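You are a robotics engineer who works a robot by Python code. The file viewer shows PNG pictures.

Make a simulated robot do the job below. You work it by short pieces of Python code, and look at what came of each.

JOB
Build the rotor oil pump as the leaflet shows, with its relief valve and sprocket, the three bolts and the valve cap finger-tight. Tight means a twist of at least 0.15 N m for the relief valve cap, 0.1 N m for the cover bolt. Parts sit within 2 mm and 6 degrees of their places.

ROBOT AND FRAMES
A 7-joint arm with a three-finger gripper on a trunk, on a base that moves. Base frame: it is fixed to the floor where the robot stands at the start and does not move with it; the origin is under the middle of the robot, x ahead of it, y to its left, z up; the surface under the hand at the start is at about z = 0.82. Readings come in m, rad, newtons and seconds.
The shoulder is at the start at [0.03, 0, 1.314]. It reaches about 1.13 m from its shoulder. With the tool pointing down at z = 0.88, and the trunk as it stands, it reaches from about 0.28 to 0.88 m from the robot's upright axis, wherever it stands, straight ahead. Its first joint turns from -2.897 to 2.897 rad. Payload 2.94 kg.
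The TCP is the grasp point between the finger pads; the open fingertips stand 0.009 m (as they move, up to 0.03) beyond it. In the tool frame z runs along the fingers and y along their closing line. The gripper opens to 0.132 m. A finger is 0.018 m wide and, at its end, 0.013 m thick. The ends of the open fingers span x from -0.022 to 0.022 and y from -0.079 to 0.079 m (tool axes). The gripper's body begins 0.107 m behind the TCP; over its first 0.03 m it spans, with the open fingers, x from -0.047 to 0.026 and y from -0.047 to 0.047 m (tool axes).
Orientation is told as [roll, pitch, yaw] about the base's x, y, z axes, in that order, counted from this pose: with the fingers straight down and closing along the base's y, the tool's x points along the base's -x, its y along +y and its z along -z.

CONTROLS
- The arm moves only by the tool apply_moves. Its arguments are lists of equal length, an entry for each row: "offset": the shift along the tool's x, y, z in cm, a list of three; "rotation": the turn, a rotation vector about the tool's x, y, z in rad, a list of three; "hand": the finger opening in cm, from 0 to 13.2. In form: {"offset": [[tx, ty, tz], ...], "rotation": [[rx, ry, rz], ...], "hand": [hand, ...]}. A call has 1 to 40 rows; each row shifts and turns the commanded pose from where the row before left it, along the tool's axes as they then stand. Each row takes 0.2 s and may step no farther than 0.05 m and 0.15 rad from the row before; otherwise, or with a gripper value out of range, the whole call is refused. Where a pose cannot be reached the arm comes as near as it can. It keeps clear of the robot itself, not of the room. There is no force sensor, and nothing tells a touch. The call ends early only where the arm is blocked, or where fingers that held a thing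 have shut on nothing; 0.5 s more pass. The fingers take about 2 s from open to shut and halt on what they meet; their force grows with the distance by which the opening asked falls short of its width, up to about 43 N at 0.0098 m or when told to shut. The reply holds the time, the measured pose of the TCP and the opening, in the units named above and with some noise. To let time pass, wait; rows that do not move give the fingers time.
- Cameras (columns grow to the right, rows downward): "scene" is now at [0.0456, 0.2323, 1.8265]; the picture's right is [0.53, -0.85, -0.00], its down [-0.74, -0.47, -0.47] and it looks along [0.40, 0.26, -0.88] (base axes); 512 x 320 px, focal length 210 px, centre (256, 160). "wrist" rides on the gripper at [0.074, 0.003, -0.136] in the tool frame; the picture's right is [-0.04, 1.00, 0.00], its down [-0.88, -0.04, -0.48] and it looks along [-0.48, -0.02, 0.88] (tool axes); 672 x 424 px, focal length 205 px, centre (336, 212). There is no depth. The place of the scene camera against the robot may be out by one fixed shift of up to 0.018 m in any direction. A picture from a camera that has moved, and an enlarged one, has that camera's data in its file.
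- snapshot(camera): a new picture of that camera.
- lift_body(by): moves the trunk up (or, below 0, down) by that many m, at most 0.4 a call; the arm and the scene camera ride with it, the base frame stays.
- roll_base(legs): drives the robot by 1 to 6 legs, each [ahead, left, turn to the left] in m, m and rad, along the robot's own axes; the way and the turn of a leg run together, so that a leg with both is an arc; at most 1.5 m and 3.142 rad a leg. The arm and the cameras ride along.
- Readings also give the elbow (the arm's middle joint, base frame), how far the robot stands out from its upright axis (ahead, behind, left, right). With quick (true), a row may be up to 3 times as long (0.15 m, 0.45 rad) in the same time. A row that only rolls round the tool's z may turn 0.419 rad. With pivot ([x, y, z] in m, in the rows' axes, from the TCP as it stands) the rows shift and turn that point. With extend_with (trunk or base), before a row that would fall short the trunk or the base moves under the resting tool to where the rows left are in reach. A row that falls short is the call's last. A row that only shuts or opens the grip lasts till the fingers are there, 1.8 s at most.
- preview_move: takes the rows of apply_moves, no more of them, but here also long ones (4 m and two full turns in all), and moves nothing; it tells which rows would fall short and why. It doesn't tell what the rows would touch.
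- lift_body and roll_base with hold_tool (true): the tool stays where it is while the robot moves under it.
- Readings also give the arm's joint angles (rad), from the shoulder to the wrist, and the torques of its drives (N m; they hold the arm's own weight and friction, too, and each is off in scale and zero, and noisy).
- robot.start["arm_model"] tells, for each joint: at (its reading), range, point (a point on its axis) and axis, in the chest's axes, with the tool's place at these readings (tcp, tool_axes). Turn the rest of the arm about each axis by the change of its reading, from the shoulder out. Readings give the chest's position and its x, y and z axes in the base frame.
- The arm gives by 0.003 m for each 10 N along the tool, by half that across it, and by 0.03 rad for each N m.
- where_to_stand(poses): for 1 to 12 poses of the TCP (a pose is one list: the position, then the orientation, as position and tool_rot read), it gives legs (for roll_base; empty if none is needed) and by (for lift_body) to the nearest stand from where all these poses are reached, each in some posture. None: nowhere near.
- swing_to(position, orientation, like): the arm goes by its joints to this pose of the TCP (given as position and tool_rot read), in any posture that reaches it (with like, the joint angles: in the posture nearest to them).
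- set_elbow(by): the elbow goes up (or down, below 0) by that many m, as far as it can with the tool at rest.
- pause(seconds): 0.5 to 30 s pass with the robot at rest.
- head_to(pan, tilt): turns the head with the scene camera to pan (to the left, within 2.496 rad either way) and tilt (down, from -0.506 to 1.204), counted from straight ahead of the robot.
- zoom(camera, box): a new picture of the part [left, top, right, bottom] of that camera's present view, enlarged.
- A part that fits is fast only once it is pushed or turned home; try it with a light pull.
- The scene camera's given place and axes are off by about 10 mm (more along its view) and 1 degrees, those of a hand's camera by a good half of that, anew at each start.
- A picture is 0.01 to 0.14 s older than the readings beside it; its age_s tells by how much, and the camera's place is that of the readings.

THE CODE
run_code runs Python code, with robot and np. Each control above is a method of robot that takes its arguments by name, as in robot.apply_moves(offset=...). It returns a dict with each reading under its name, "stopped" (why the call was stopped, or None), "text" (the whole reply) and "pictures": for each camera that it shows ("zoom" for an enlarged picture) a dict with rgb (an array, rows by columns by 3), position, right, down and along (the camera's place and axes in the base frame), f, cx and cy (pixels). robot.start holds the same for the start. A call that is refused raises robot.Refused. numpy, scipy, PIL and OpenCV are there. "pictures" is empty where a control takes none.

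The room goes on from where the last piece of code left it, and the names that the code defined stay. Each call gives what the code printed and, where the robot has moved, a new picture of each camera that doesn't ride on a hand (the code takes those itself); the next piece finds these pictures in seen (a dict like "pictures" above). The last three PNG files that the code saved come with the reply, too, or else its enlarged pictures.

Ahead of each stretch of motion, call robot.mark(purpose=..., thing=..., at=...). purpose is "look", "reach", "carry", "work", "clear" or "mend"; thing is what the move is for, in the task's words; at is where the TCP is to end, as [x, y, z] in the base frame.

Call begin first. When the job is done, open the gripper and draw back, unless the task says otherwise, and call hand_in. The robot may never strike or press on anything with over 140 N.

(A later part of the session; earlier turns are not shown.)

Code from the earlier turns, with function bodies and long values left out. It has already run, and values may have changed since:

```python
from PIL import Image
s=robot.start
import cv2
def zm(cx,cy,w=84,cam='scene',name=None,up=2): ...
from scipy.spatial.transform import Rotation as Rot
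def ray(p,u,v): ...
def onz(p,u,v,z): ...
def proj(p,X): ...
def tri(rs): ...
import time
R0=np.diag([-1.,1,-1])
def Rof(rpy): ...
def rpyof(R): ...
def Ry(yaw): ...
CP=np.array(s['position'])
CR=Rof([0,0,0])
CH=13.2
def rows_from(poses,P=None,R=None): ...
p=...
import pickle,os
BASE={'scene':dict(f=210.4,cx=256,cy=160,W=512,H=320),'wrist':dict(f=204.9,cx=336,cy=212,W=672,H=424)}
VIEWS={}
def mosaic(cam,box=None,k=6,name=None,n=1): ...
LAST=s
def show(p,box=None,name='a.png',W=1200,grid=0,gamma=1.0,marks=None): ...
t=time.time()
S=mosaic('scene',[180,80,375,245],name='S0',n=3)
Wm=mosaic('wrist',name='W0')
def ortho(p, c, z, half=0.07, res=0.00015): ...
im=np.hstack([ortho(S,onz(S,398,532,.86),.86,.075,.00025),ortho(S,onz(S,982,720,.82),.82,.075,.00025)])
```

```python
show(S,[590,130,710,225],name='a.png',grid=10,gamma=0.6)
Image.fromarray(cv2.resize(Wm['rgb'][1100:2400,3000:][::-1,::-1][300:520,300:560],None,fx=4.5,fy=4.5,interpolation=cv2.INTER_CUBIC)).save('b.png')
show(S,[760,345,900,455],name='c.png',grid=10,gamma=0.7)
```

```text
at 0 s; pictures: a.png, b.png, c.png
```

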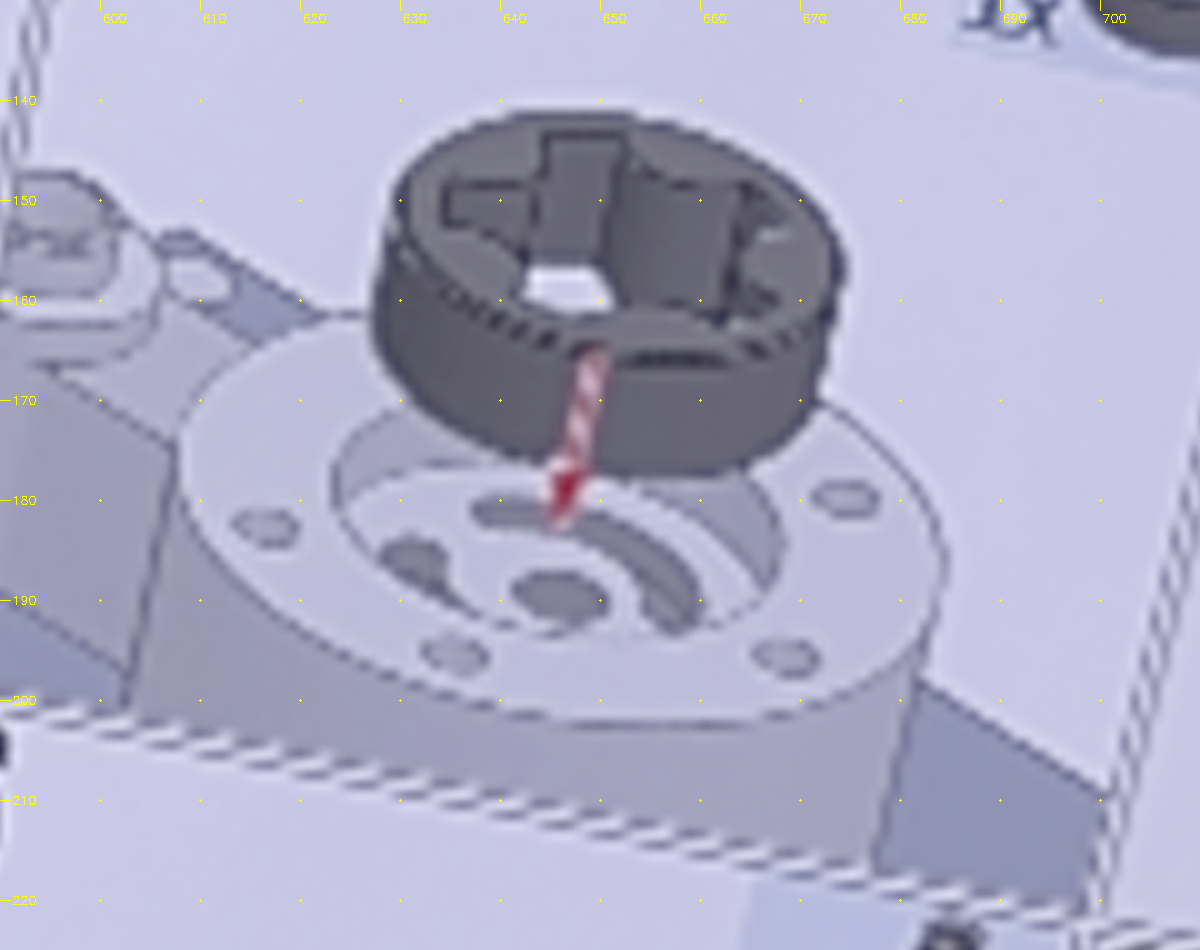

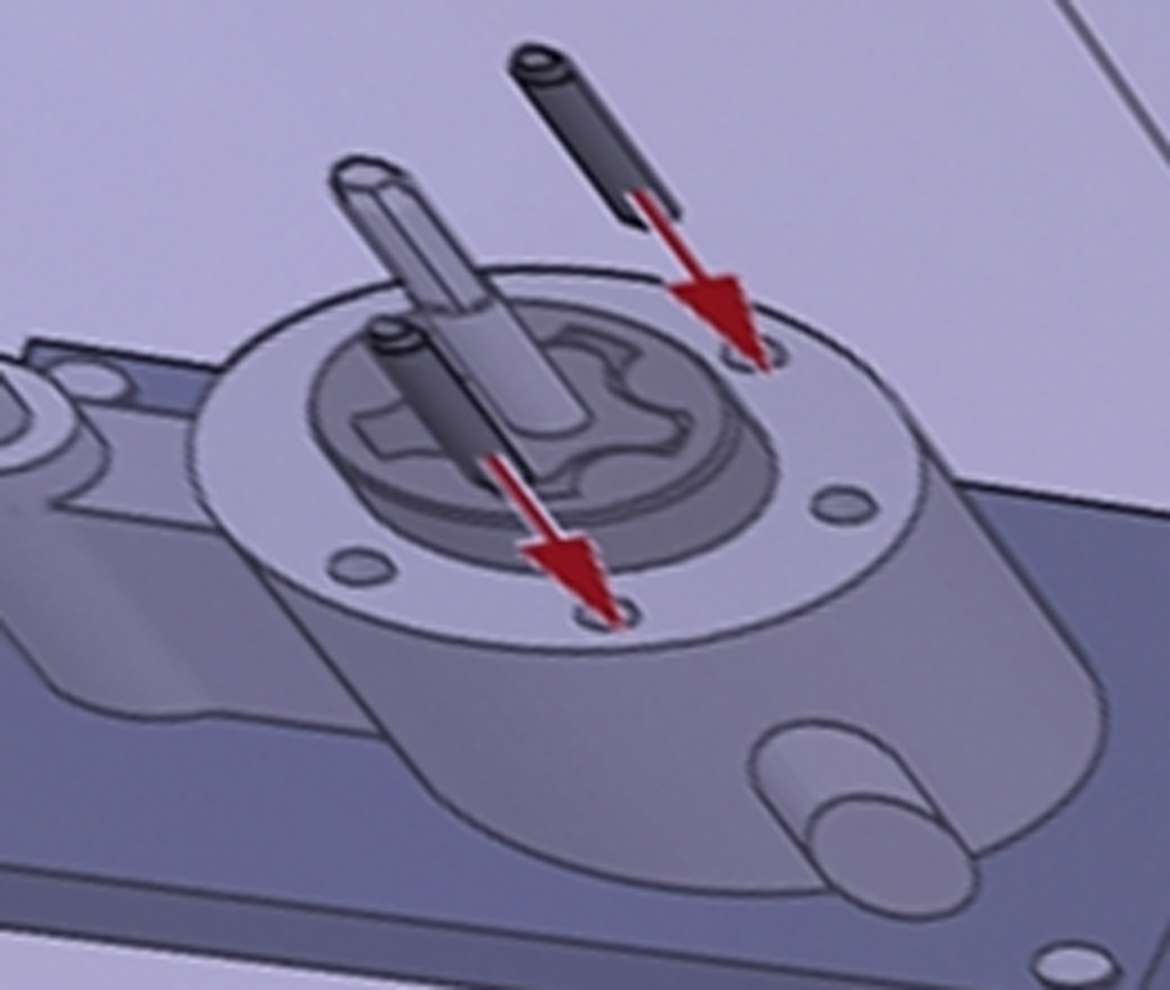

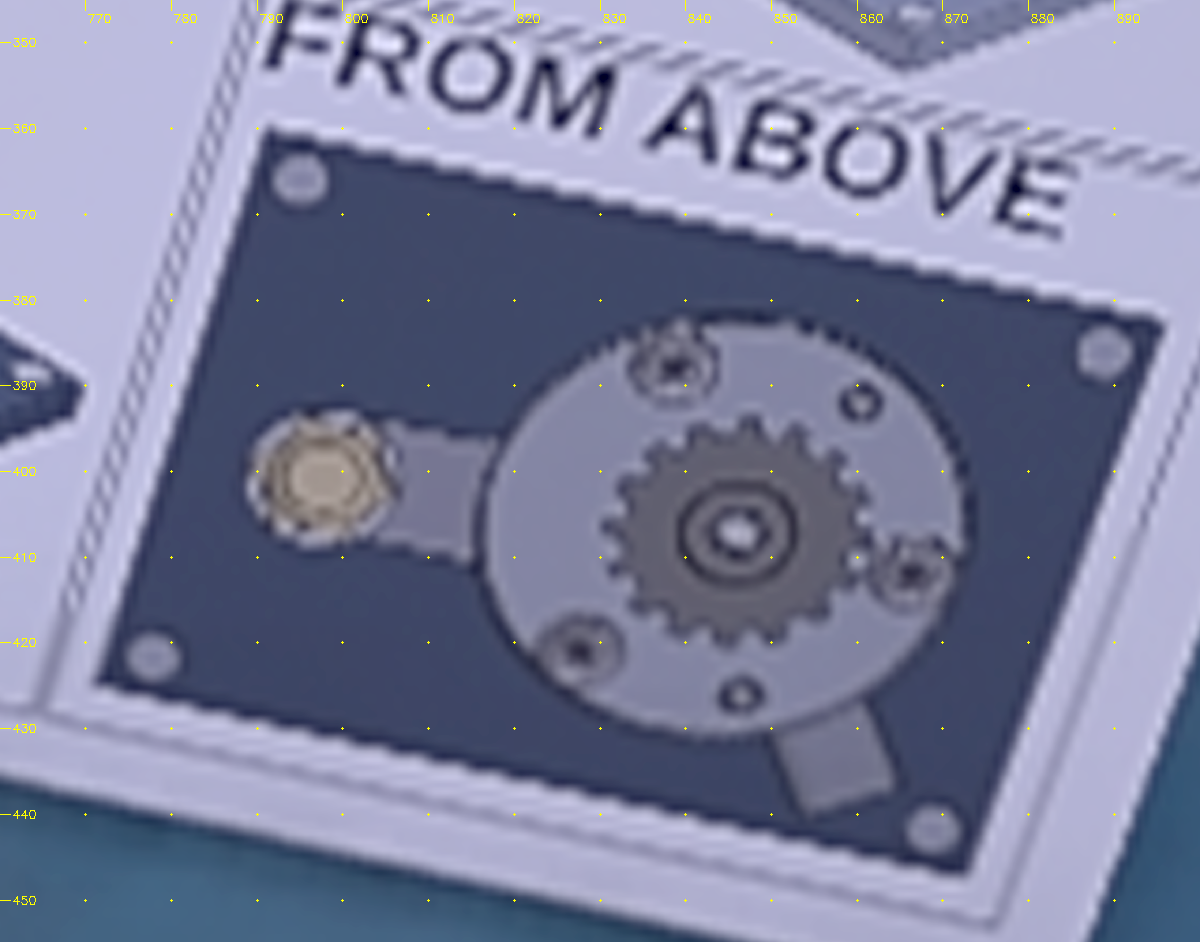

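```python
Image.fromarray(ortho(S,onz(S,775,752,.825),.825,.04,.0001)).save('a.png')
def brief(r):
    print({k:r.get(k) for k in('stopped','clock','position','tool_rot','width','joint angles','joint torques','robot x, y, heading','chest position')})
robot.mark(purpose='reach',thing='outer rotor',at=[0.505,0.183,1.109])
r=robot.roll_base(legs=[[0,0,0.72]]);brief(r);LAST=r
robot.mark(purpose='look',thing='oil pump parts',at=r['position'])
r=robot.head_to(pan=-0.50,tilt=1.0);brief(r);LAST=r
print({k:v for k,v in r['pictures']['scene'].items() if k!='rgb'})
p=robot.snapshot(camera='wrist')['pictures']['wrist'];print({k:v for k,v in p.items() if k!='rgb'});Image.fromarray(p['rgb']).save('b.png')
```

```text
{'stopped': None, 'clock': 2.2, 'position': [0.5033, 0.1833, 1.108], 'tool_rot': [-0.003, 0.002, 0.722], 'width': 0.1319, 'joint angles': [0.396, 0.176, 0.531, 1.766, -0.002, 0.668, -0.394], 'joint torques': [-0.3, -20.64, -21.84, -11.26, 0.15, -0.44, -0.1], 'robot x, y, heading': [0.0001, -0.0022, 0.723], 'chest position': [0.0041, 0.0035, 1.3127]}
{'stopped': None, 'clock': 3.9, 'position': [0.5061, 0.1826, 1.1073], 'tool_rot': [0.003, 0.001, 0.721], 'width': 0.1319, 'joint angles': [0.398, 0.176, 0.531, 1.765, 0.002, 0.668, -0.4], 'joint torques': [-0.36, -20.81, -21.64, -11.24, 0.11, -0.34, -0.11], 'robot x, y, heading': [0.0001, -0.0022, 0.723], 'chest position': [0.0039, 0.0029, 1.3132]}
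Traceback (most recent call last):
  File "code11", line 8, in <module>
    print({k:v for k,v in r['pictures']['scene'].items() if k!='rgb'})
                          ~~~~~~~~~~~~~^^^^^^^^^
KeyError: 'scene'
at 4 s; pictures: scene, a.png
```

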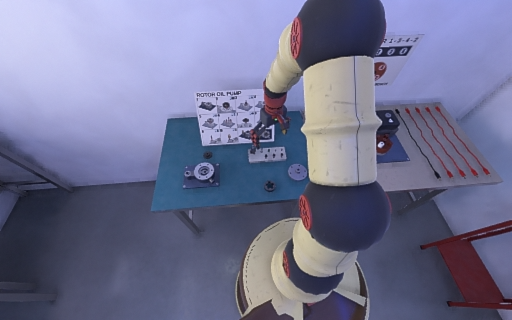

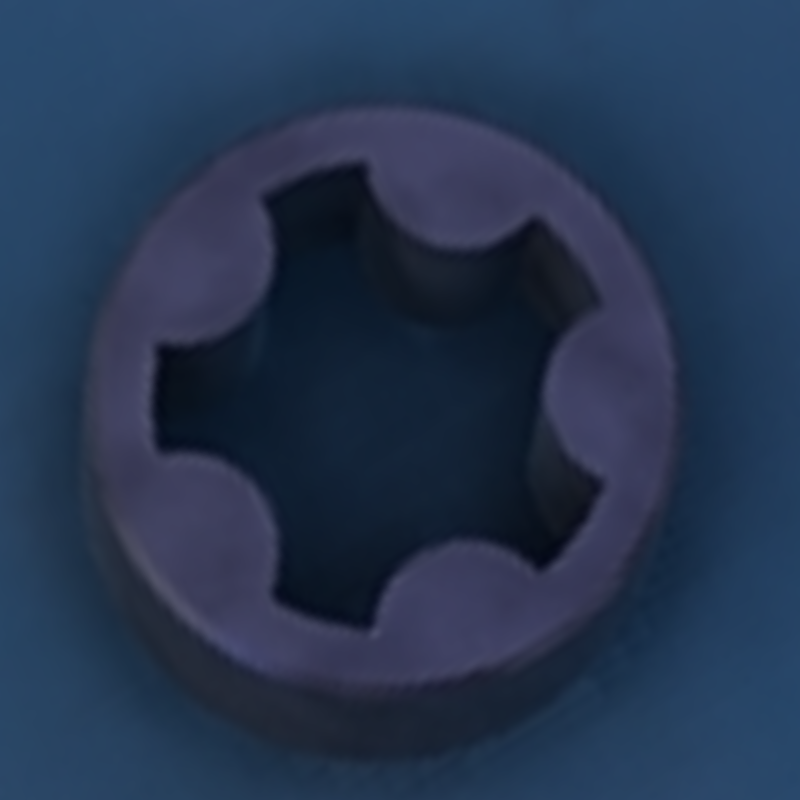

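```python
CP=np.array([0.5047,0.183,1.108]);CR=Ry(0.7215)
S1=mosaic('scene',[150,85,320,212],name='S1',n=2);W1=mosaic('wrist',name='W1')
for p in (S1,W1): print({k:v for k,v in p.items() if k in('position','right','down','along')})
show(S1,name='a.png',grid=100);show(W1,name='b.png',grid=200,W=1500)
```

```text
{'position': array([-0.0562,  0.1463,  1.8327]), 'right': array([ 0.2206, -0.9754,  0.0015]), 'down': array([-0.822 , -0.1867, -0.538 ]), 'along': array([ 0.525 ,  0.1175, -0.8429])}
{'position': array([0.4483, 0.1373, 1.2445]), 'right': array([-0.627 ,  0.779 ,  0.0011]), 'down': array([0.6857, 0.5512, 0.4755]), 'along': array([ 0.3697,  0.2988, -0.8797])}
at 4 s; pictures: a.png, b.png
```

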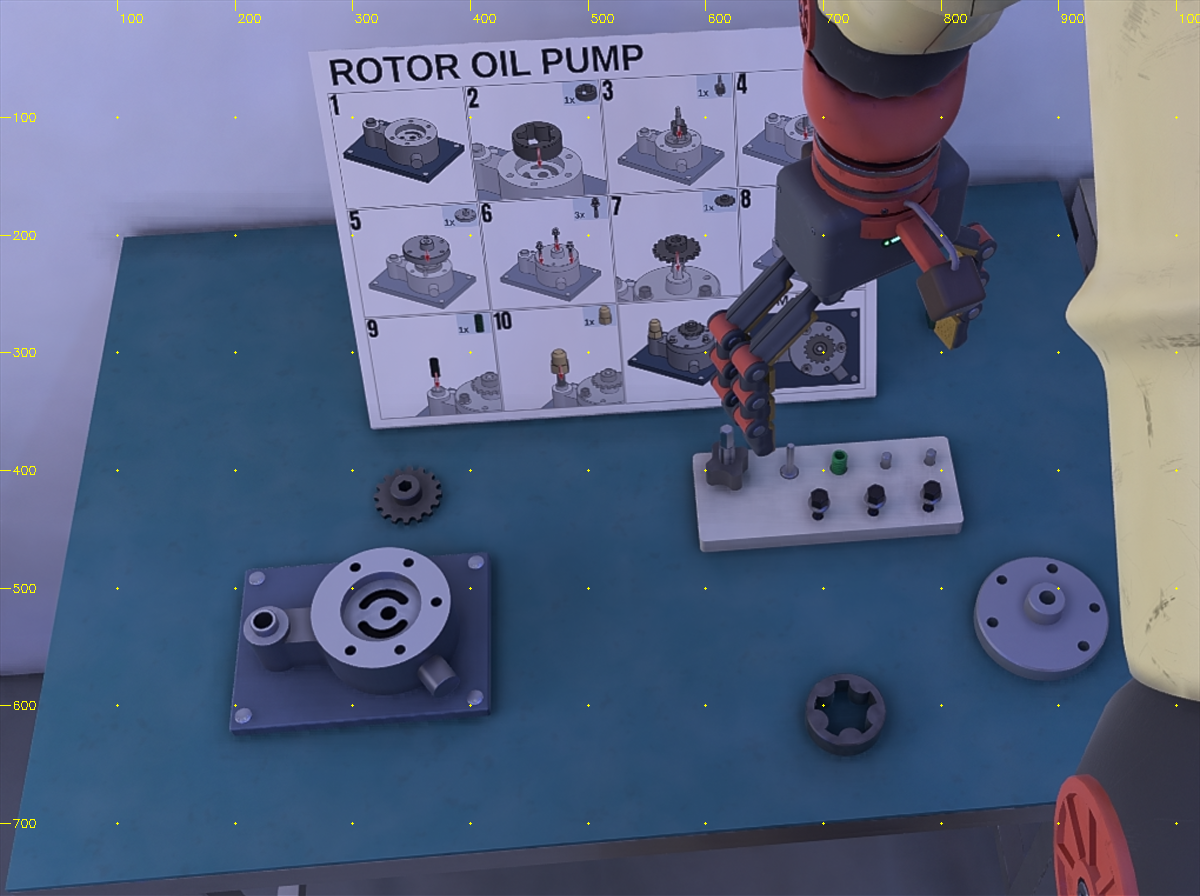

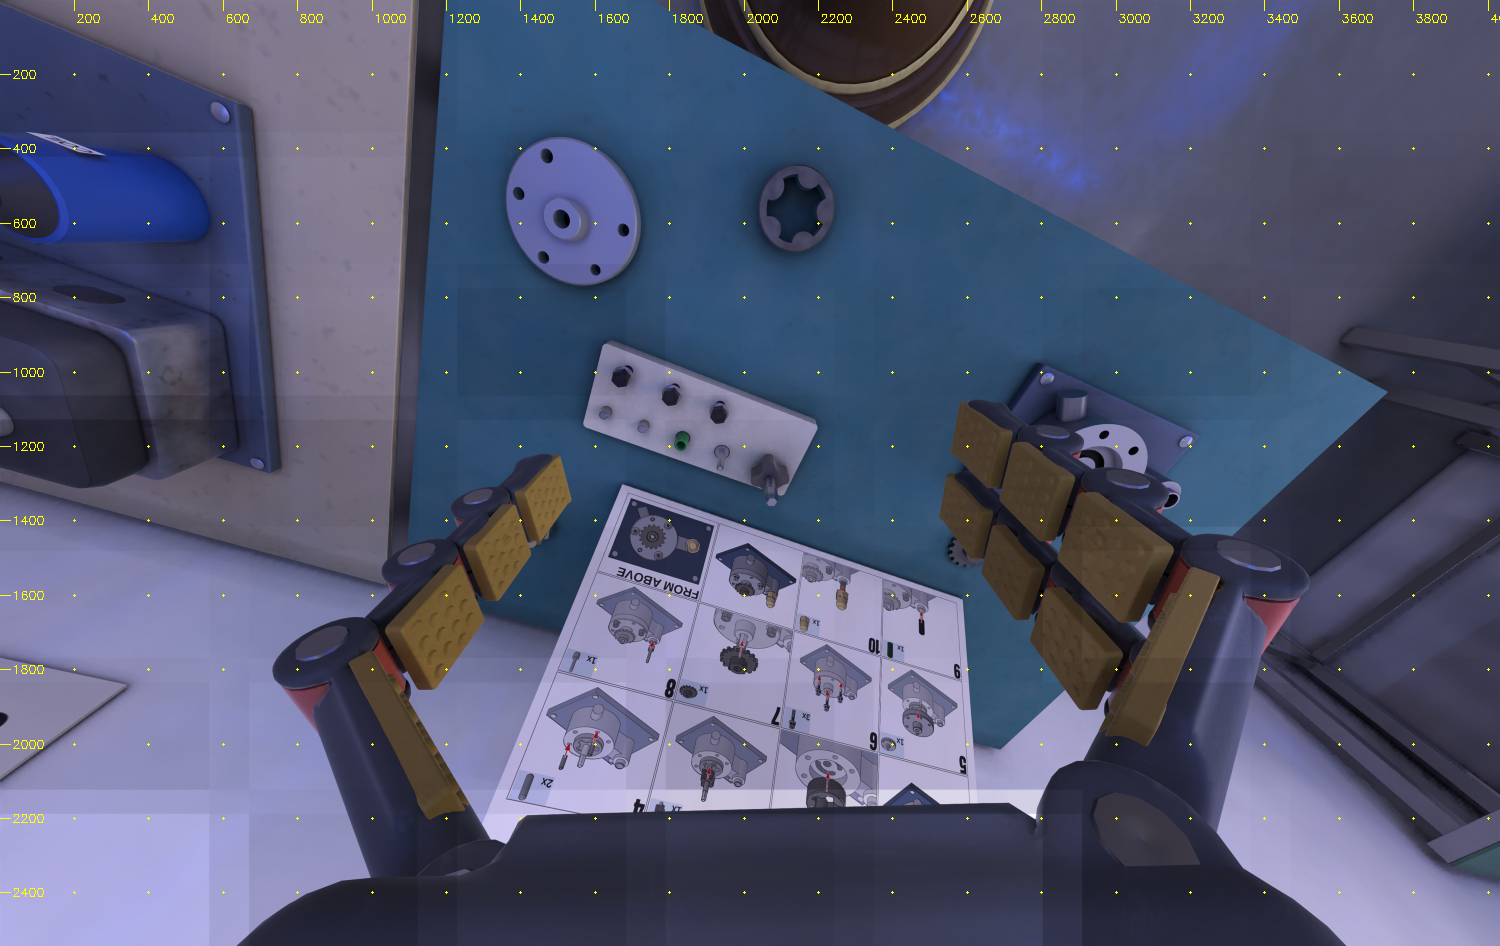

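```python
from scipy.ndimage import map_coordinates,gaussian_filter1d
from scipy.optimize import least_squares
def gray(p):
    if 'g' not in p: p['g']=cv2.GaussianBlur(p['rgb'].astype(np.float32),(0,0),0.8)
    return p['g']
def samp(p,uv):
    g=gray(p);sh=uv.shape[:-1];u=(uv.reshape(-1,2)-.5)
    return np.stack([map_coordinates(g[...,c],[u[:,1],u[:,0]],order=1,mode='nearest') for c in range(3)],-1).reshape(sh+(3,))
def fitcircle(p,c,r,pol=1,srch=0.002,arcs=None,it=3,fixr=False,N=90,verbose=False):
    # horizontal circle at height c[2]; pol=+1 dark inside, -1 bright inside, 0 any colour edge; arcs in degrees (base frame azimuth)
    c=np.array(c,float)
    a=np.linspace(0,2*np.pi,N,endpoint=False) if arcs is None else np.concatenate([np.radians(np.linspace(a0,a1,max(4,int(abs(a1-a0)/360*N)))) for a0,a1 in arcs])
    D=np.stack([np.cos(a),np.sin(a),0*a],-1)
    px=np.linalg.norm(c-p['position'])/p['f']
    for k in range(it):
        sr=max(srch*0.5**k,2.5*px);n=int(sr/px*4)+1;t=np.linspace(-sr,sr,2*n+1)
        X=c+D[:,None,:]*(r+t)[None,:,None];I=samp(p,proj(p,X))
        G=gaussian_filter1d(I,3,axis=1,order=1,mode='nearest')
        G=np.linalg.norm(G,axis=-1) if pol==0 else G.mean(-1)*pol
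        j=G.argmax(1);st=G.max(1);ok=(j>0)&(j<2*n)&(st>0.2*np.median(st))
        E=(c+D*(r+t[j])[:,None])[ok]
        f=lambda q:(np.linalg.norm(E[:,:2]-q[:2],axis=1)-(r if fixr else q[2]))/px
        q=least_squares(f,[c[0],c[1],r],loss='cauchy',f_scale=0.6,x_scale=1e-3).x
        c[:2]=q[:2]
        if not fixr: r=q[2]
    res=f(q);inl=np.abs(res)<1.0
    return dict(c=c.copy(),r=r,uv=proj(p,c),inl=inl.sum()/len(a),rms=np.sqrt(np.mean(res[inl]**2)) if inl.any() else 9,E=proj(p,E),Ein=proj(p,E[inl]))
def circ(c,r,n=60):
    a=np.linspace(0,2*np.pi,n,endpoint=False);return np.array(c)+r*np.stack([np.cos(a),np.sin(a),0*a],-1)
OBS={}
def obs(v,name,uv,z,r,pol=1,**k):
    p=VIEWS[v];f=fitcircle(p,onz(p,uv[0],uv[1],z),r,pol,**k);OBS[(v,name)]=f['uv'];print(v,name,f['uv'].round(1),f['c'],round(f['r']*1e3,2),round(f['inl'],2),round(f['rms'],2));return f
k1=4032/1500;k0=1832/1200
for n,a,b in [('cb0',(297,561),(543,257)),('cd1',(378,524),(595,270)),('cb1',(403,445),(623,230)),('cb2',(262,438),(546,156)),('cd2',(239,510),(518,193))]:
    obs('W0',n,(2200+a[0]*k0,200+a[1]*k0),.82,.0044,srch=.003);obs('W1',n,(b[0]*k1,b[1]*k1),.82,.0044,srch=.003)
obs('W0','cc',(2200+335*k0,200+498*k0),.84,.006,srch=.003);obs('W1','cc',(562*k1,219*k1),.84,.006,srch=.003)
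obs('W0','outer',(2200+692*k0,200+200*k0),.826,.029,0,srch=.004);obs('W1','outer',(796*k1,210*k1),.826,.029,0,srch=.004)
def trin(n,vs=None): return tri([ray(VIEWS[v],*OBS[(v,m)]) for v,m in OBS if m==n and (vs is None or v in vs)])
for n in ['cb0','cd1','cb1','cb2','cd2','cc','outer']: print(n,trin(n))
show(W1,[1500,880,2260,1400],name='a.png',grid=50)
Image.fromarray(W1['rgb'][1280:2200,1280:2650][::-1,::-1]).save('b.png')
```

```text
W0 cb0 [2654.5 1056.9] [0.5779 0.0292 0.82  ] 4.71 1.0 0.07
W1 cb0 [1460.4  692. ] [0.575  0.0169 0.82  ] 4.73 1.0 0.04
W0 cd1 [2777. 1000.] [0.5588 0.0678 0.82  ] 4.38 1.0 0.05
W1 cd1 [1600.2  725.5] [0.5561 0.0558 0.82  ] 4.4 1.0 0.0
W0 cb1 [2815.2  879.9] [0.5182 0.0703 0.82  ] 4.69 1.0 0.05
W1 cb1 [1675.7  618.6] [0.5154 0.0587 0.82  ] 4.7 1.0 0.06
W0 cb2 [2600.9  870.2] [ 0.5119 -0.0018  0.82  ] 4.69 1.0 0.0
W1 cb2 [1469.4  419.3] [ 0.509  -0.0135  0.82  ] 4.71 1.0 0.0
W0 cd2 [2565.6  979.3] [ 0.5483 -0.0073  0.82  ] 4.39 1.0 0.05
W1 cd2 [1394.2  520.3] [ 0.5453 -0.0193  0.82  ] 4.4 1.0 0.05
W0 cc [2711.   960.8] [0.5384 0.0306 0.84  ] 6.43 1.0 0.05
W1 cc [1509.2  589.1] [0.5358 0.0212 0.84  ] 6.45 1.0 0.03
W0 outer [3256.   516.5] [0.419 0.167 0.826] 29.79 0.73 0.38
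W1 outer [2141.4  564. ] [0.416  0.1594 0.826 ] 29.17 0.94 0.1
cb0 (array([0.5714, 0.0211, 0.8354]), [np.float64(0.0009925627643961237), np.float64(0.000992562764396286)])
cd1 (array([0.5532, 0.0585, 0.8351]), [np.float64(0.0009683723036402149), np.float64(0.0009683723036402393)])
cb1 (array([0.5141, 0.0613, 0.8346]), [np.float64(0.001016004493829079), np.float64(0.0010160044938289832)])
cb2 (array([ 0.5079, -0.0084,  0.8348]), [np.float64(0.0010701060217814433), np.float64(0.0010701060217813232)])
cd2 (array([ 0.5429, -0.0139,  0.8352]), [np.float64(0.0010699170301226872), np.float64(0.0010699170301229767)])
cc (array([0.5343, 0.0243, 0.8514]), [np.float64(0.001013192256607266), np.float64(0.0010131922566071685)])
outer (array([0.418 , 0.1587, 0.8359]), [np.float64(0.0012518325729459947), np.float64(0.0012518325729460442)])
at 4 s; pictures: a.png, b.png
```

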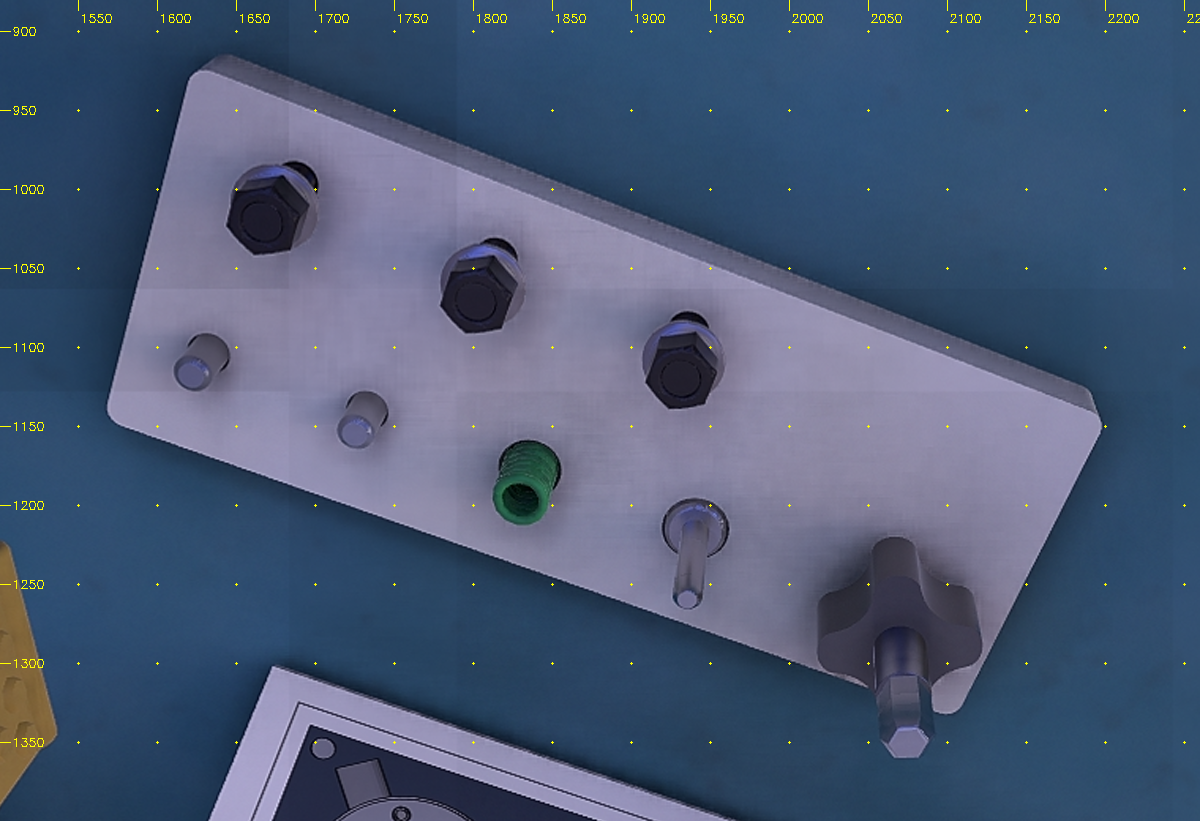

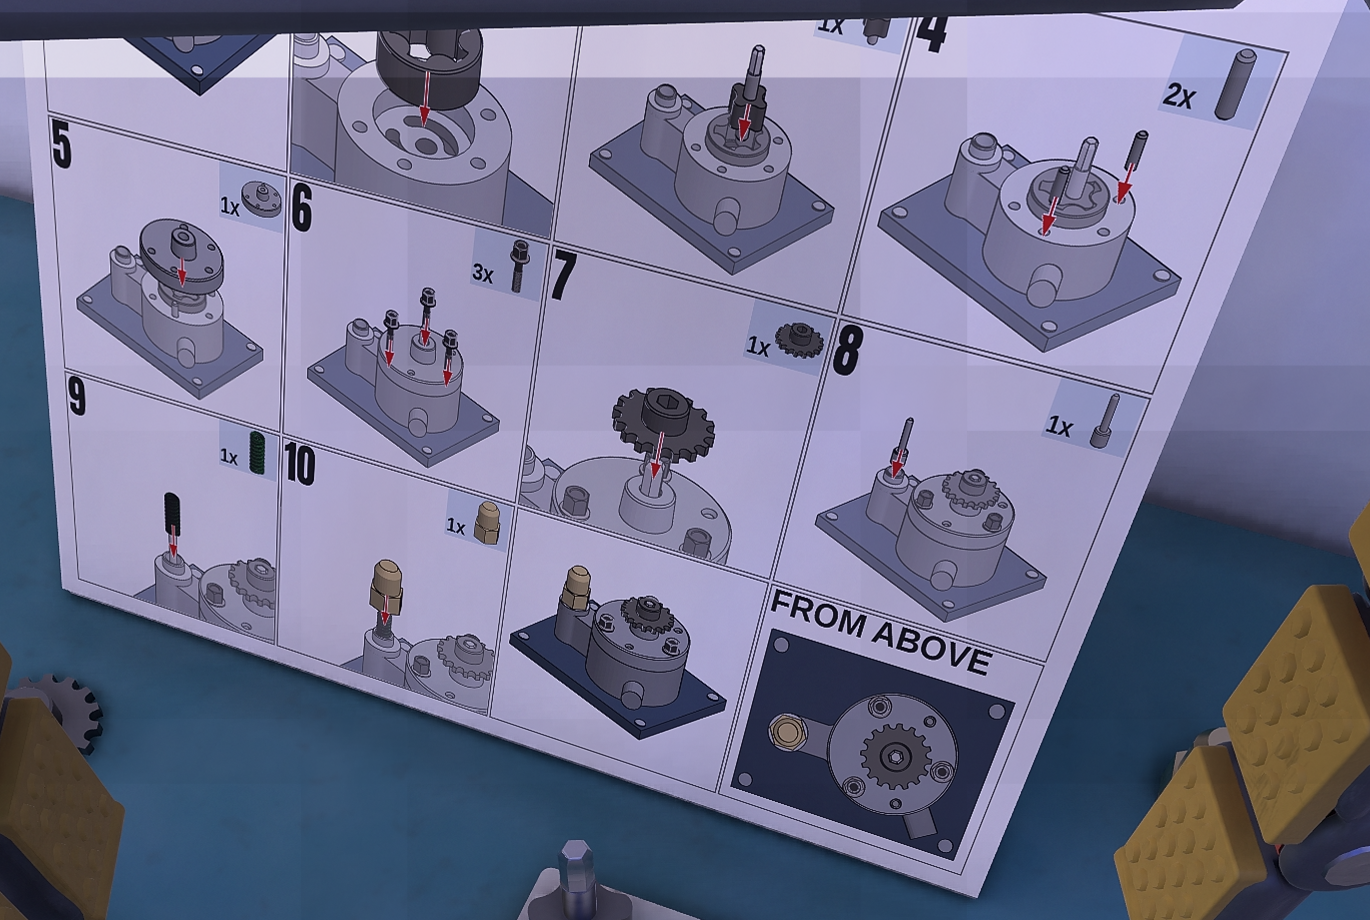

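```python
LOG=[]
CY=0.7215;CT=np.zeros(2)   # commanded yaw, and small tilt (rotvec about base x,y)
def Rcmd(yaw,tilt): return Rot.from_rotvec([tilt[0],tilt[1],0]).as_matrix()@Ry(yaw)
def plan(wps):
    # wp: dict(p,yaw,tilt,hand,v,ov): smooth segments, overlapped in time by ov (s)
    q=np.r_[CP,CY,CT];q0=q.copy();segs=[];t=0;h=CH
    for w_ in wps:
        n=np.r_[w_.get('p',q[:3]),w_.get('yaw',q[3]),w_.get('tilt',q[4:])];d=n-q;h=w_.get('hand',h)
        T=max(np.linalg.norm(d[:3])/w_.get('v',0.15),abs(d[3])/w_.get('w',0.5),w_.get('T',0.4))
        t0=max(0,t-w_.get('ov',0));segs.append((t0,T,d,h));t=max(t,t0+T);q=n
    def ease(x,a=0.25):
        x=np.clip(x,0,1);v=1/(1-a)
        return v*x*x/(2*a) if x<a else (1-v*(1-x)**2/(2*a) if x>1-a else v*(x-a/2))
    N=int(np.ceil(t/0.2-1e-6))
    while True:
        ts=np.linspace(0,t,N+1);Q=np.array([q0+sum(d*ease((x-t0)/T) for t0,T,d,_ in segs) for x in ts]);dq=np.diff(Q,axis=0)
        pure=np.abs(dq[:,[0,1,2,4,5]]).max()<1e-12
        if np.linalg.norm(dq[:,:3],axis=1).max()<0.049 and np.linalg.norm(dq[:,3:],axis=1).max()<(0.41 if pure else 0.148): break
        N+=1
    H=[[hh for t0,T,d,hh in segs if t0<x][-1] for x in ts[1:]]
    return Q[1:],H
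def runq(Q,H,quiet=False):
    global CP,CR,CY,CT,CH,LAST
    for i in range(0,len(Q),40):
        poses=[(q[:3],Rcmd(q[3],q[4:]),h) for q,h in zip(Q[i:i+40],H[i:i+40])]
        r=robot.apply_moves(**rows_from(poses));q=Q[i:i+40][-1]
        CP=q[:3].copy();CY=q[3];CT=q[4:].copy();CR=poses[-1][1];CH=poses[-1][2];LAST=r
        LOG.append((CP.copy(),CR.copy(),CH,{k:v for k,v in r.items() if k!='pictures'}))
        if not quiet: rep(r)
        if r['stopped']: print(r['text']);raise RuntimeError('stopped')
    return r
def rep(r):
    e=Rot.from_matrix(Rof(r['tool_rot'])@CR.T).as_rotvec()
    print('t',r['clock'],'cmd',CP,round(CY,3),'dpos mm',((np.array(r['position'])-CP)*1e3).round(1),'drot mrad',(e*1e3).round(0),'w',r['width'],'tq',r['joint torques'],'j7',r['joint angles'][6])
def go(*wps,quiet=False):
    Q,H=plan(wps);return runq(Q,H,quiet)
def grip(h,n=1,quiet=False): return runq([np.r_[CP,CY,CT]]*n,[h]*n,quiet)
def mark(purpose,thing,at): robot.mark(purpose=purpose,thing=thing,at=[float(x) for x in at])
mark('reach','outer rotor',[.418,.159,.855])
r=go(dict(p=[.418,.159,.905],yaw=0.35,hand=7.6));print(r['pictures'].keys());brief(r)
W2=mosaic('wrist',[100,0,672,330],name='W2');print({k:v for k,v in W2.items() if k in('position','right','down','along')})
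show(W2,name='b.png',grid=200,W=1500)
```

```text
t 6.6 cmd [0.418 0.159 0.905] 0.35 dpos mm [ 0.1 -1.4  1.6] drot mrad [-6. -2. -2.] w 0.0764 tq [-0.74, -21.06, -18.78, -4.97, 0.06, -0.49, -0.04] j7 0.007
dict_keys([])
{'stopped': None, 'clock': 6.6, 'position': [0.4181, 0.1576, 0.9066], 'tool_rot': [-0.006, 0.0, 0.348], 'width': 0.0764, 'joint angles': [0.386, 0.356, 0.796, 1.813, -0.023, 0.173, 0.007], 'joint torques': [-0.74, -21.06, -18.78, -4.97, 0.06, -0.49, -0.04], 'robot x, y, heading': [0.0001, -0.0022, 0.723], 'chest position': [0.0039, 0.0029, 1.3133]}
{'position': array([0.346 , 0.1359, 1.0428]), 'right': array([-0.3011,  0.9536, -0.0063]), 'down': array([0.837 , 0.2675, 0.4773]), 'along': array([ 0.4568,  0.1384, -0.8787])}
at 7 s; pictures: scene, b.png
```

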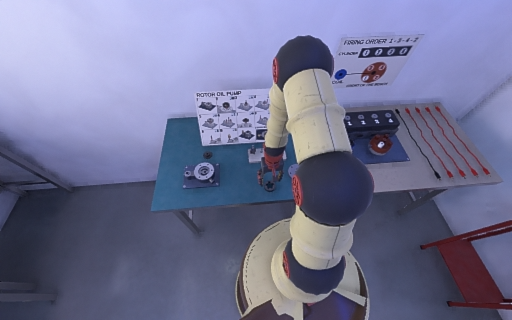

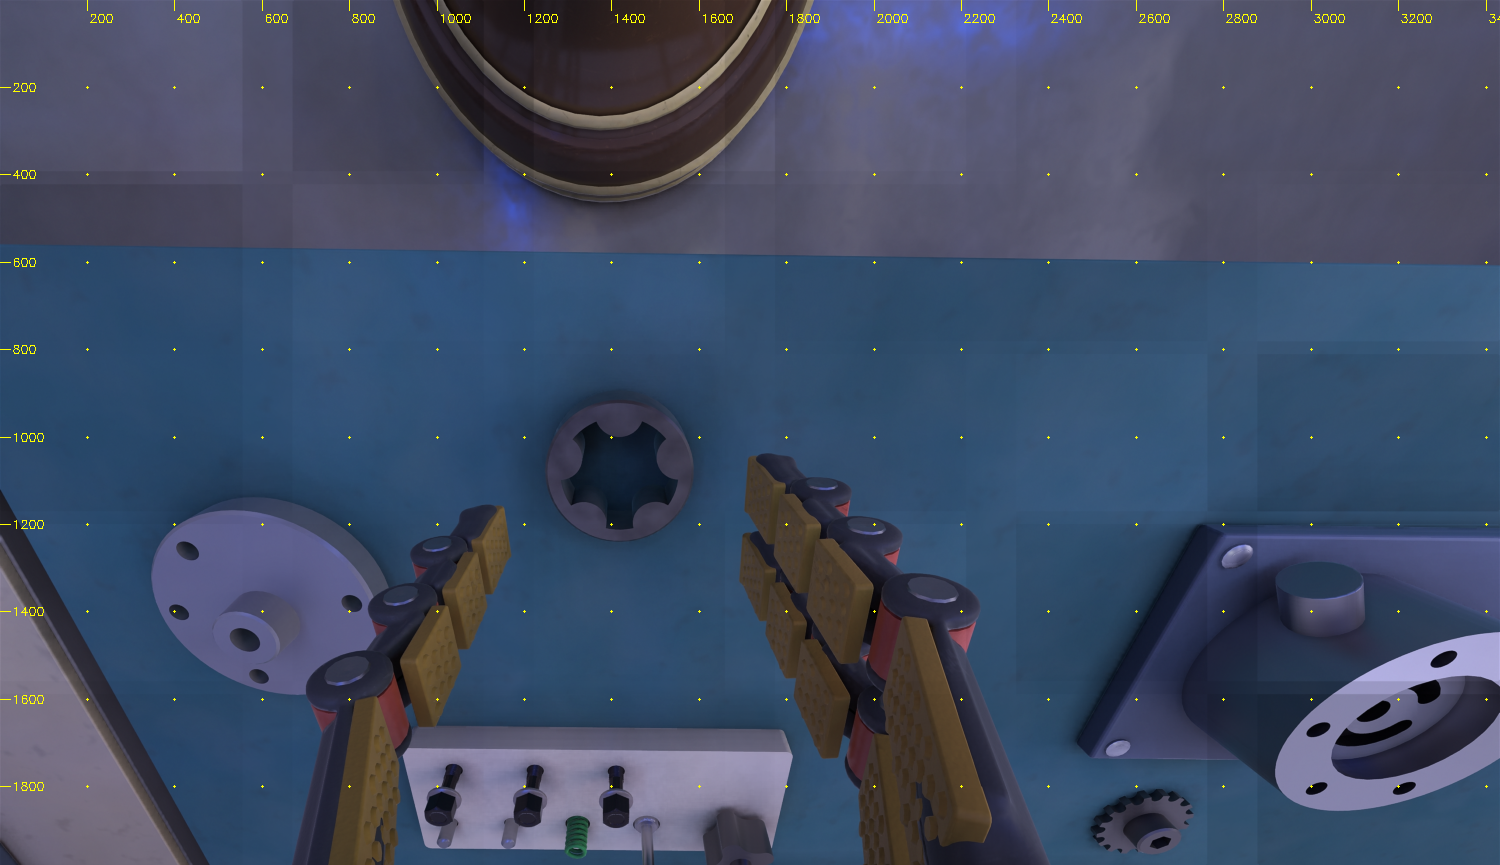

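```python
def panel(items,name,S=500,cols=3,gamma=0.7,grid=20):
    ims=[]
    for it in items:
        p,c,h=it[:3]
        show(p,[int(c[0])-h,int(c[1])-h,int(c[0])+h,int(c[1])+h],name='/tmp/t.bmp',W=S,grid=grid,gamma=gamma,marks=it[3] if len(it)>3 else None);ims.append(cv2.resize(np.array(Image.open('/tmp/t.bmp')),(S,S)))
    while len(ims)%cols: ims.append(np.zeros_like(ims[0]))
    Image.fromarray(np.vstack([np.hstack(ims[i:i+cols]) for i in range(0,len(ims),cols)])).save(name)
panel([(W1,(1470,1330),125),(W1,(2630,1190),125),(W1,(2600,1390),125),(W2,(1120,1260),125),(W2,(1750,1140),125),(W2,(1730,1320),125)],'a.png',grid=50)
k2=3432/1500
for n,b in [('cb0',(259,676)),('cd1',(0,0)),('cb1',(351,603)),('cb2',(187,550)),('cd2',(179,611))]:
    if b[0]: obs('W2',n,(b[0]*k2,b[1]*k2),.835,.0044,srch=.002)
obs('W2','cc',(245*k2,639*k2),.851,.006);obs('W2','outer',(620*k2,472*k2),.836,.0285,0,srch=.0015)
for n,b in [('hb0',(1318,729)),('hd1',(1316,788)),('hb1',(1404,788)),('hd2',(1443,659))]: obs('W2',n,(b[0]*k2,b[1]*k2),.88,.004)
for n,b in [('hb2',(1133,451)),('hd2',(1104,434))]: obs('W1',n,(b[0]*k1,b[1]*k1),.88,.004)
ks=1170/1181;kt=1020/1200
for n,a,b in [('hb0',(449,548),(436,602)),('hd1',(435,505),(408,563)),('hb1',(389,495),(355,567)),('hb2',(366,569),(350,650)),('hd2',(407,581),(400,650))]:
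    obs('S0',n,np.array(a)*ks,.87,.004,srch=.003);obs('S1',n,np.array(b)*kt,.87,.004,srch=.003)
for n,a,b in [('cb0',(1014,687),(1052,568)),('cd1',(962,682),(1002,580)),('cb1',(941,720),(992,622)),('cb2',(1023,772),(1084,646)),('cd2',(1045,738),(1094,607))]:
    obs('S0',n,np.array(a)*ks,.825,.0044,srch=.003);obs('S1',n,np.array(b)*kt,.825,.0044,srch=.003)
obs('S0','valve',np.array((301,519))*ks,.88,.0065,srch=.003);obs('S1','valve',np.array((262,621))*kt,.88,.0065,srch=.003)
obs('S0','hc',np.array((406,543))*ks,.86,.0058,srch=.003);obs('S1','hc',np.array((388,613))*kt,.86,.0058,srch=.003)
for n in ['cb0','cd1','cb1','cb2','cd2','cc','outer','hd2']: print(n,trin(n,['W0','W1','W2']))
```

```text
W2 cb0 [ 592.6 1547.8] [0.5752 0.0167 0.835 ] 4.73 1.0 0.13
W2 cb1 [ 805. 1381.] [0.5158 0.0582 0.835 ] 4.7 1.0 0.12
W2 cb2 [ 429.3 1260.8] [ 0.5095 -0.013   0.835 ] 4.7 1.0 0.1
W2 cd2 [ 409.8 1401.1] [ 0.5457 -0.019   0.835 ] 4.4 1.0 0.14
W2 cc [ 560.4 1464.5] [0.5373 0.02   0.851 ] 6.49 1.0 0.15
W2 outer [1417.7 1086.3] [0.4178 0.1575 0.836 ] 29.88 0.82 0.45
W2 hb0 [3016.4 1669.9] [0.4206 0.4618 0.88  ] 4.19 1.0 0.14
W2 hd1 [3012.3 1804.3] [0.4485 0.493  0.88  ] 4.09 1.0 0.13
W2 hb1 [3213.  1803.8] [0.4365 0.5295 0.88  ] 4.18 1.0 0.15
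W2 hd2 [3303.3 1508.4] [0.3778 0.4738 0.88  ] 4.08 1.0 0.15
W1 hb2 [3046.9 1212. ] [0.3718 0.5112 0.88  ] 4.16 1.0 0.05
W1 hd2 [2968.  1168.9] [0.3796 0.4769 0.88  ] 4.05 1.0 0.07
S0 hb0 [444.7 542.4] [0.4253 0.4862 0.87  ] 3.94 1.0 0.0
S1 hb0 [370.9 511.7] [0.4293 0.4929 0.87  ] 3.92 1.0 0.0
S0 hd1 [430.7 499.5] [0.453  0.5181 0.87  ] 3.82 1.0 0.02
S1 hd1 [347.2 478.3] [0.4572 0.5249 0.87  ] 3.79 1.0 0.03
S0 hb1 [385.7 489.9] [0.4402 0.5558 0.87  ] 3.92 1.0 0.02
S1 hb1 [302.1 482.3] [0.4444 0.5626 0.87  ] 3.87 1.0 0.0
S0 hb2 [362.3 563.1] [0.3727 0.5339 0.87  ] 3.92 1.0 0.03
S1 hb2 [297.9 553. ] [0.3767 0.5406 0.87  ] 3.88 1.0 0.02
S0 hd2 [403.1 575.7] [0.3812 0.4989 0.87  ] 3.88 1.0 0.0
S1 hd2 [340.  552.3] [0.3853 0.5056 0.87  ] 3.84 1.0 0.03
S0 cb0 [1004.3  680.3] [0.5839 0.0374 0.825 ] 4.39 1.0 0.0
S1 cb0 [894.5 483.3] [0.5889 0.0438 0.825 ] 4.33 1.0 0.0
S0 cd1 [952.9 675.8] [0.5648 0.0749 0.825 ] 4.07 1.0 0.0
S1 cd1 [851.6 492.9] [0.5697 0.0814 0.825 ] 4.03 1.0 0.0
S0 cb1 [932.3 713.7] [0.5251 0.0769 0.825 ] 4.35 1.0 0.02
S1 cb1 [843.7 529.1] [0.53   0.0834 0.825 ] 4.31 1.0 0.03
S0 cb2 [1012.9  764.3] [0.5201 0.0061 0.825 ] 4.4 1.0 0.0
S1 cb2 [921.1 549.2] [0.5249 0.0125 0.825 ] 4.36 1.0 0.0
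S0 cd2 [1034.3  731. ] [0.5556 0.0012 0.825 ] 4.1 1.0 0.02
S1 cd2 [930.5 516.6] [0.5605 0.0076 0.825 ] 4.05 1.0 0.02
S0 valve [298.5 514.2] [0.378  0.6015 0.88  ] 6.87 1.0 0.05
S1 valve [223.6 527.3] [0.3815 0.6079 0.88  ] 6.83 1.0 0.02
S0 hc [402.  538.1] [0.4133 0.5217 0.86  ] 5.91 1.0 0.0
S1 hc [330.3 521.3] [0.4172 0.5283 0.86  ] 5.87 1.0 0.02
cb0 (array([0.5706, 0.0202, 0.8384]), [np.float64(0.0009731578700539594), np.float64(0.0020421510543760547), np.float64(0.001370255414685024)])
cd1 (array([0.5532, 0.0585, 0.8351]), [np.float64(0.0009683723036402149), np.float64(0.0009683723036402393)])
cb1 (array([0.5137, 0.0602, 0.837 ]), [np.float64(0.000981513439813494), np.float64(0.0018535040409499767), np.float64(0.0012466843815071337)])
cb2 (array([ 0.5073, -0.0093,  0.8376]), [np.float64(0.0012043894565792962), np.float64(0.0020756154595674933), np.float64(0.0016033555790300924)])
cd2 (array([ 0.5421, -0.0148,  0.8382]), [np.float64(0.0011340259896795786), np.float64(0.002136780468591262), np.float64(0.0015473299079008128)])
cc (array([0.5337, 0.0234, 0.854 ]), [np.float64(0.0010283009109845912), np.float64(0.0019707457153394065), np.float64(0.001362209466247622)])
outer (array([0.4179, 0.1582, 0.8363]), [np.float64(0.001330549995899826), np.float64(0.0013102885329969722), np.float64(0.0007269200991225932)])
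hd2 (array([0.3787, 0.4799, 0.8769]), [np.float64(0.00032819744117569576), np.float64(0.00032819744117576147)])
at 7 s; pictures: a.png
```

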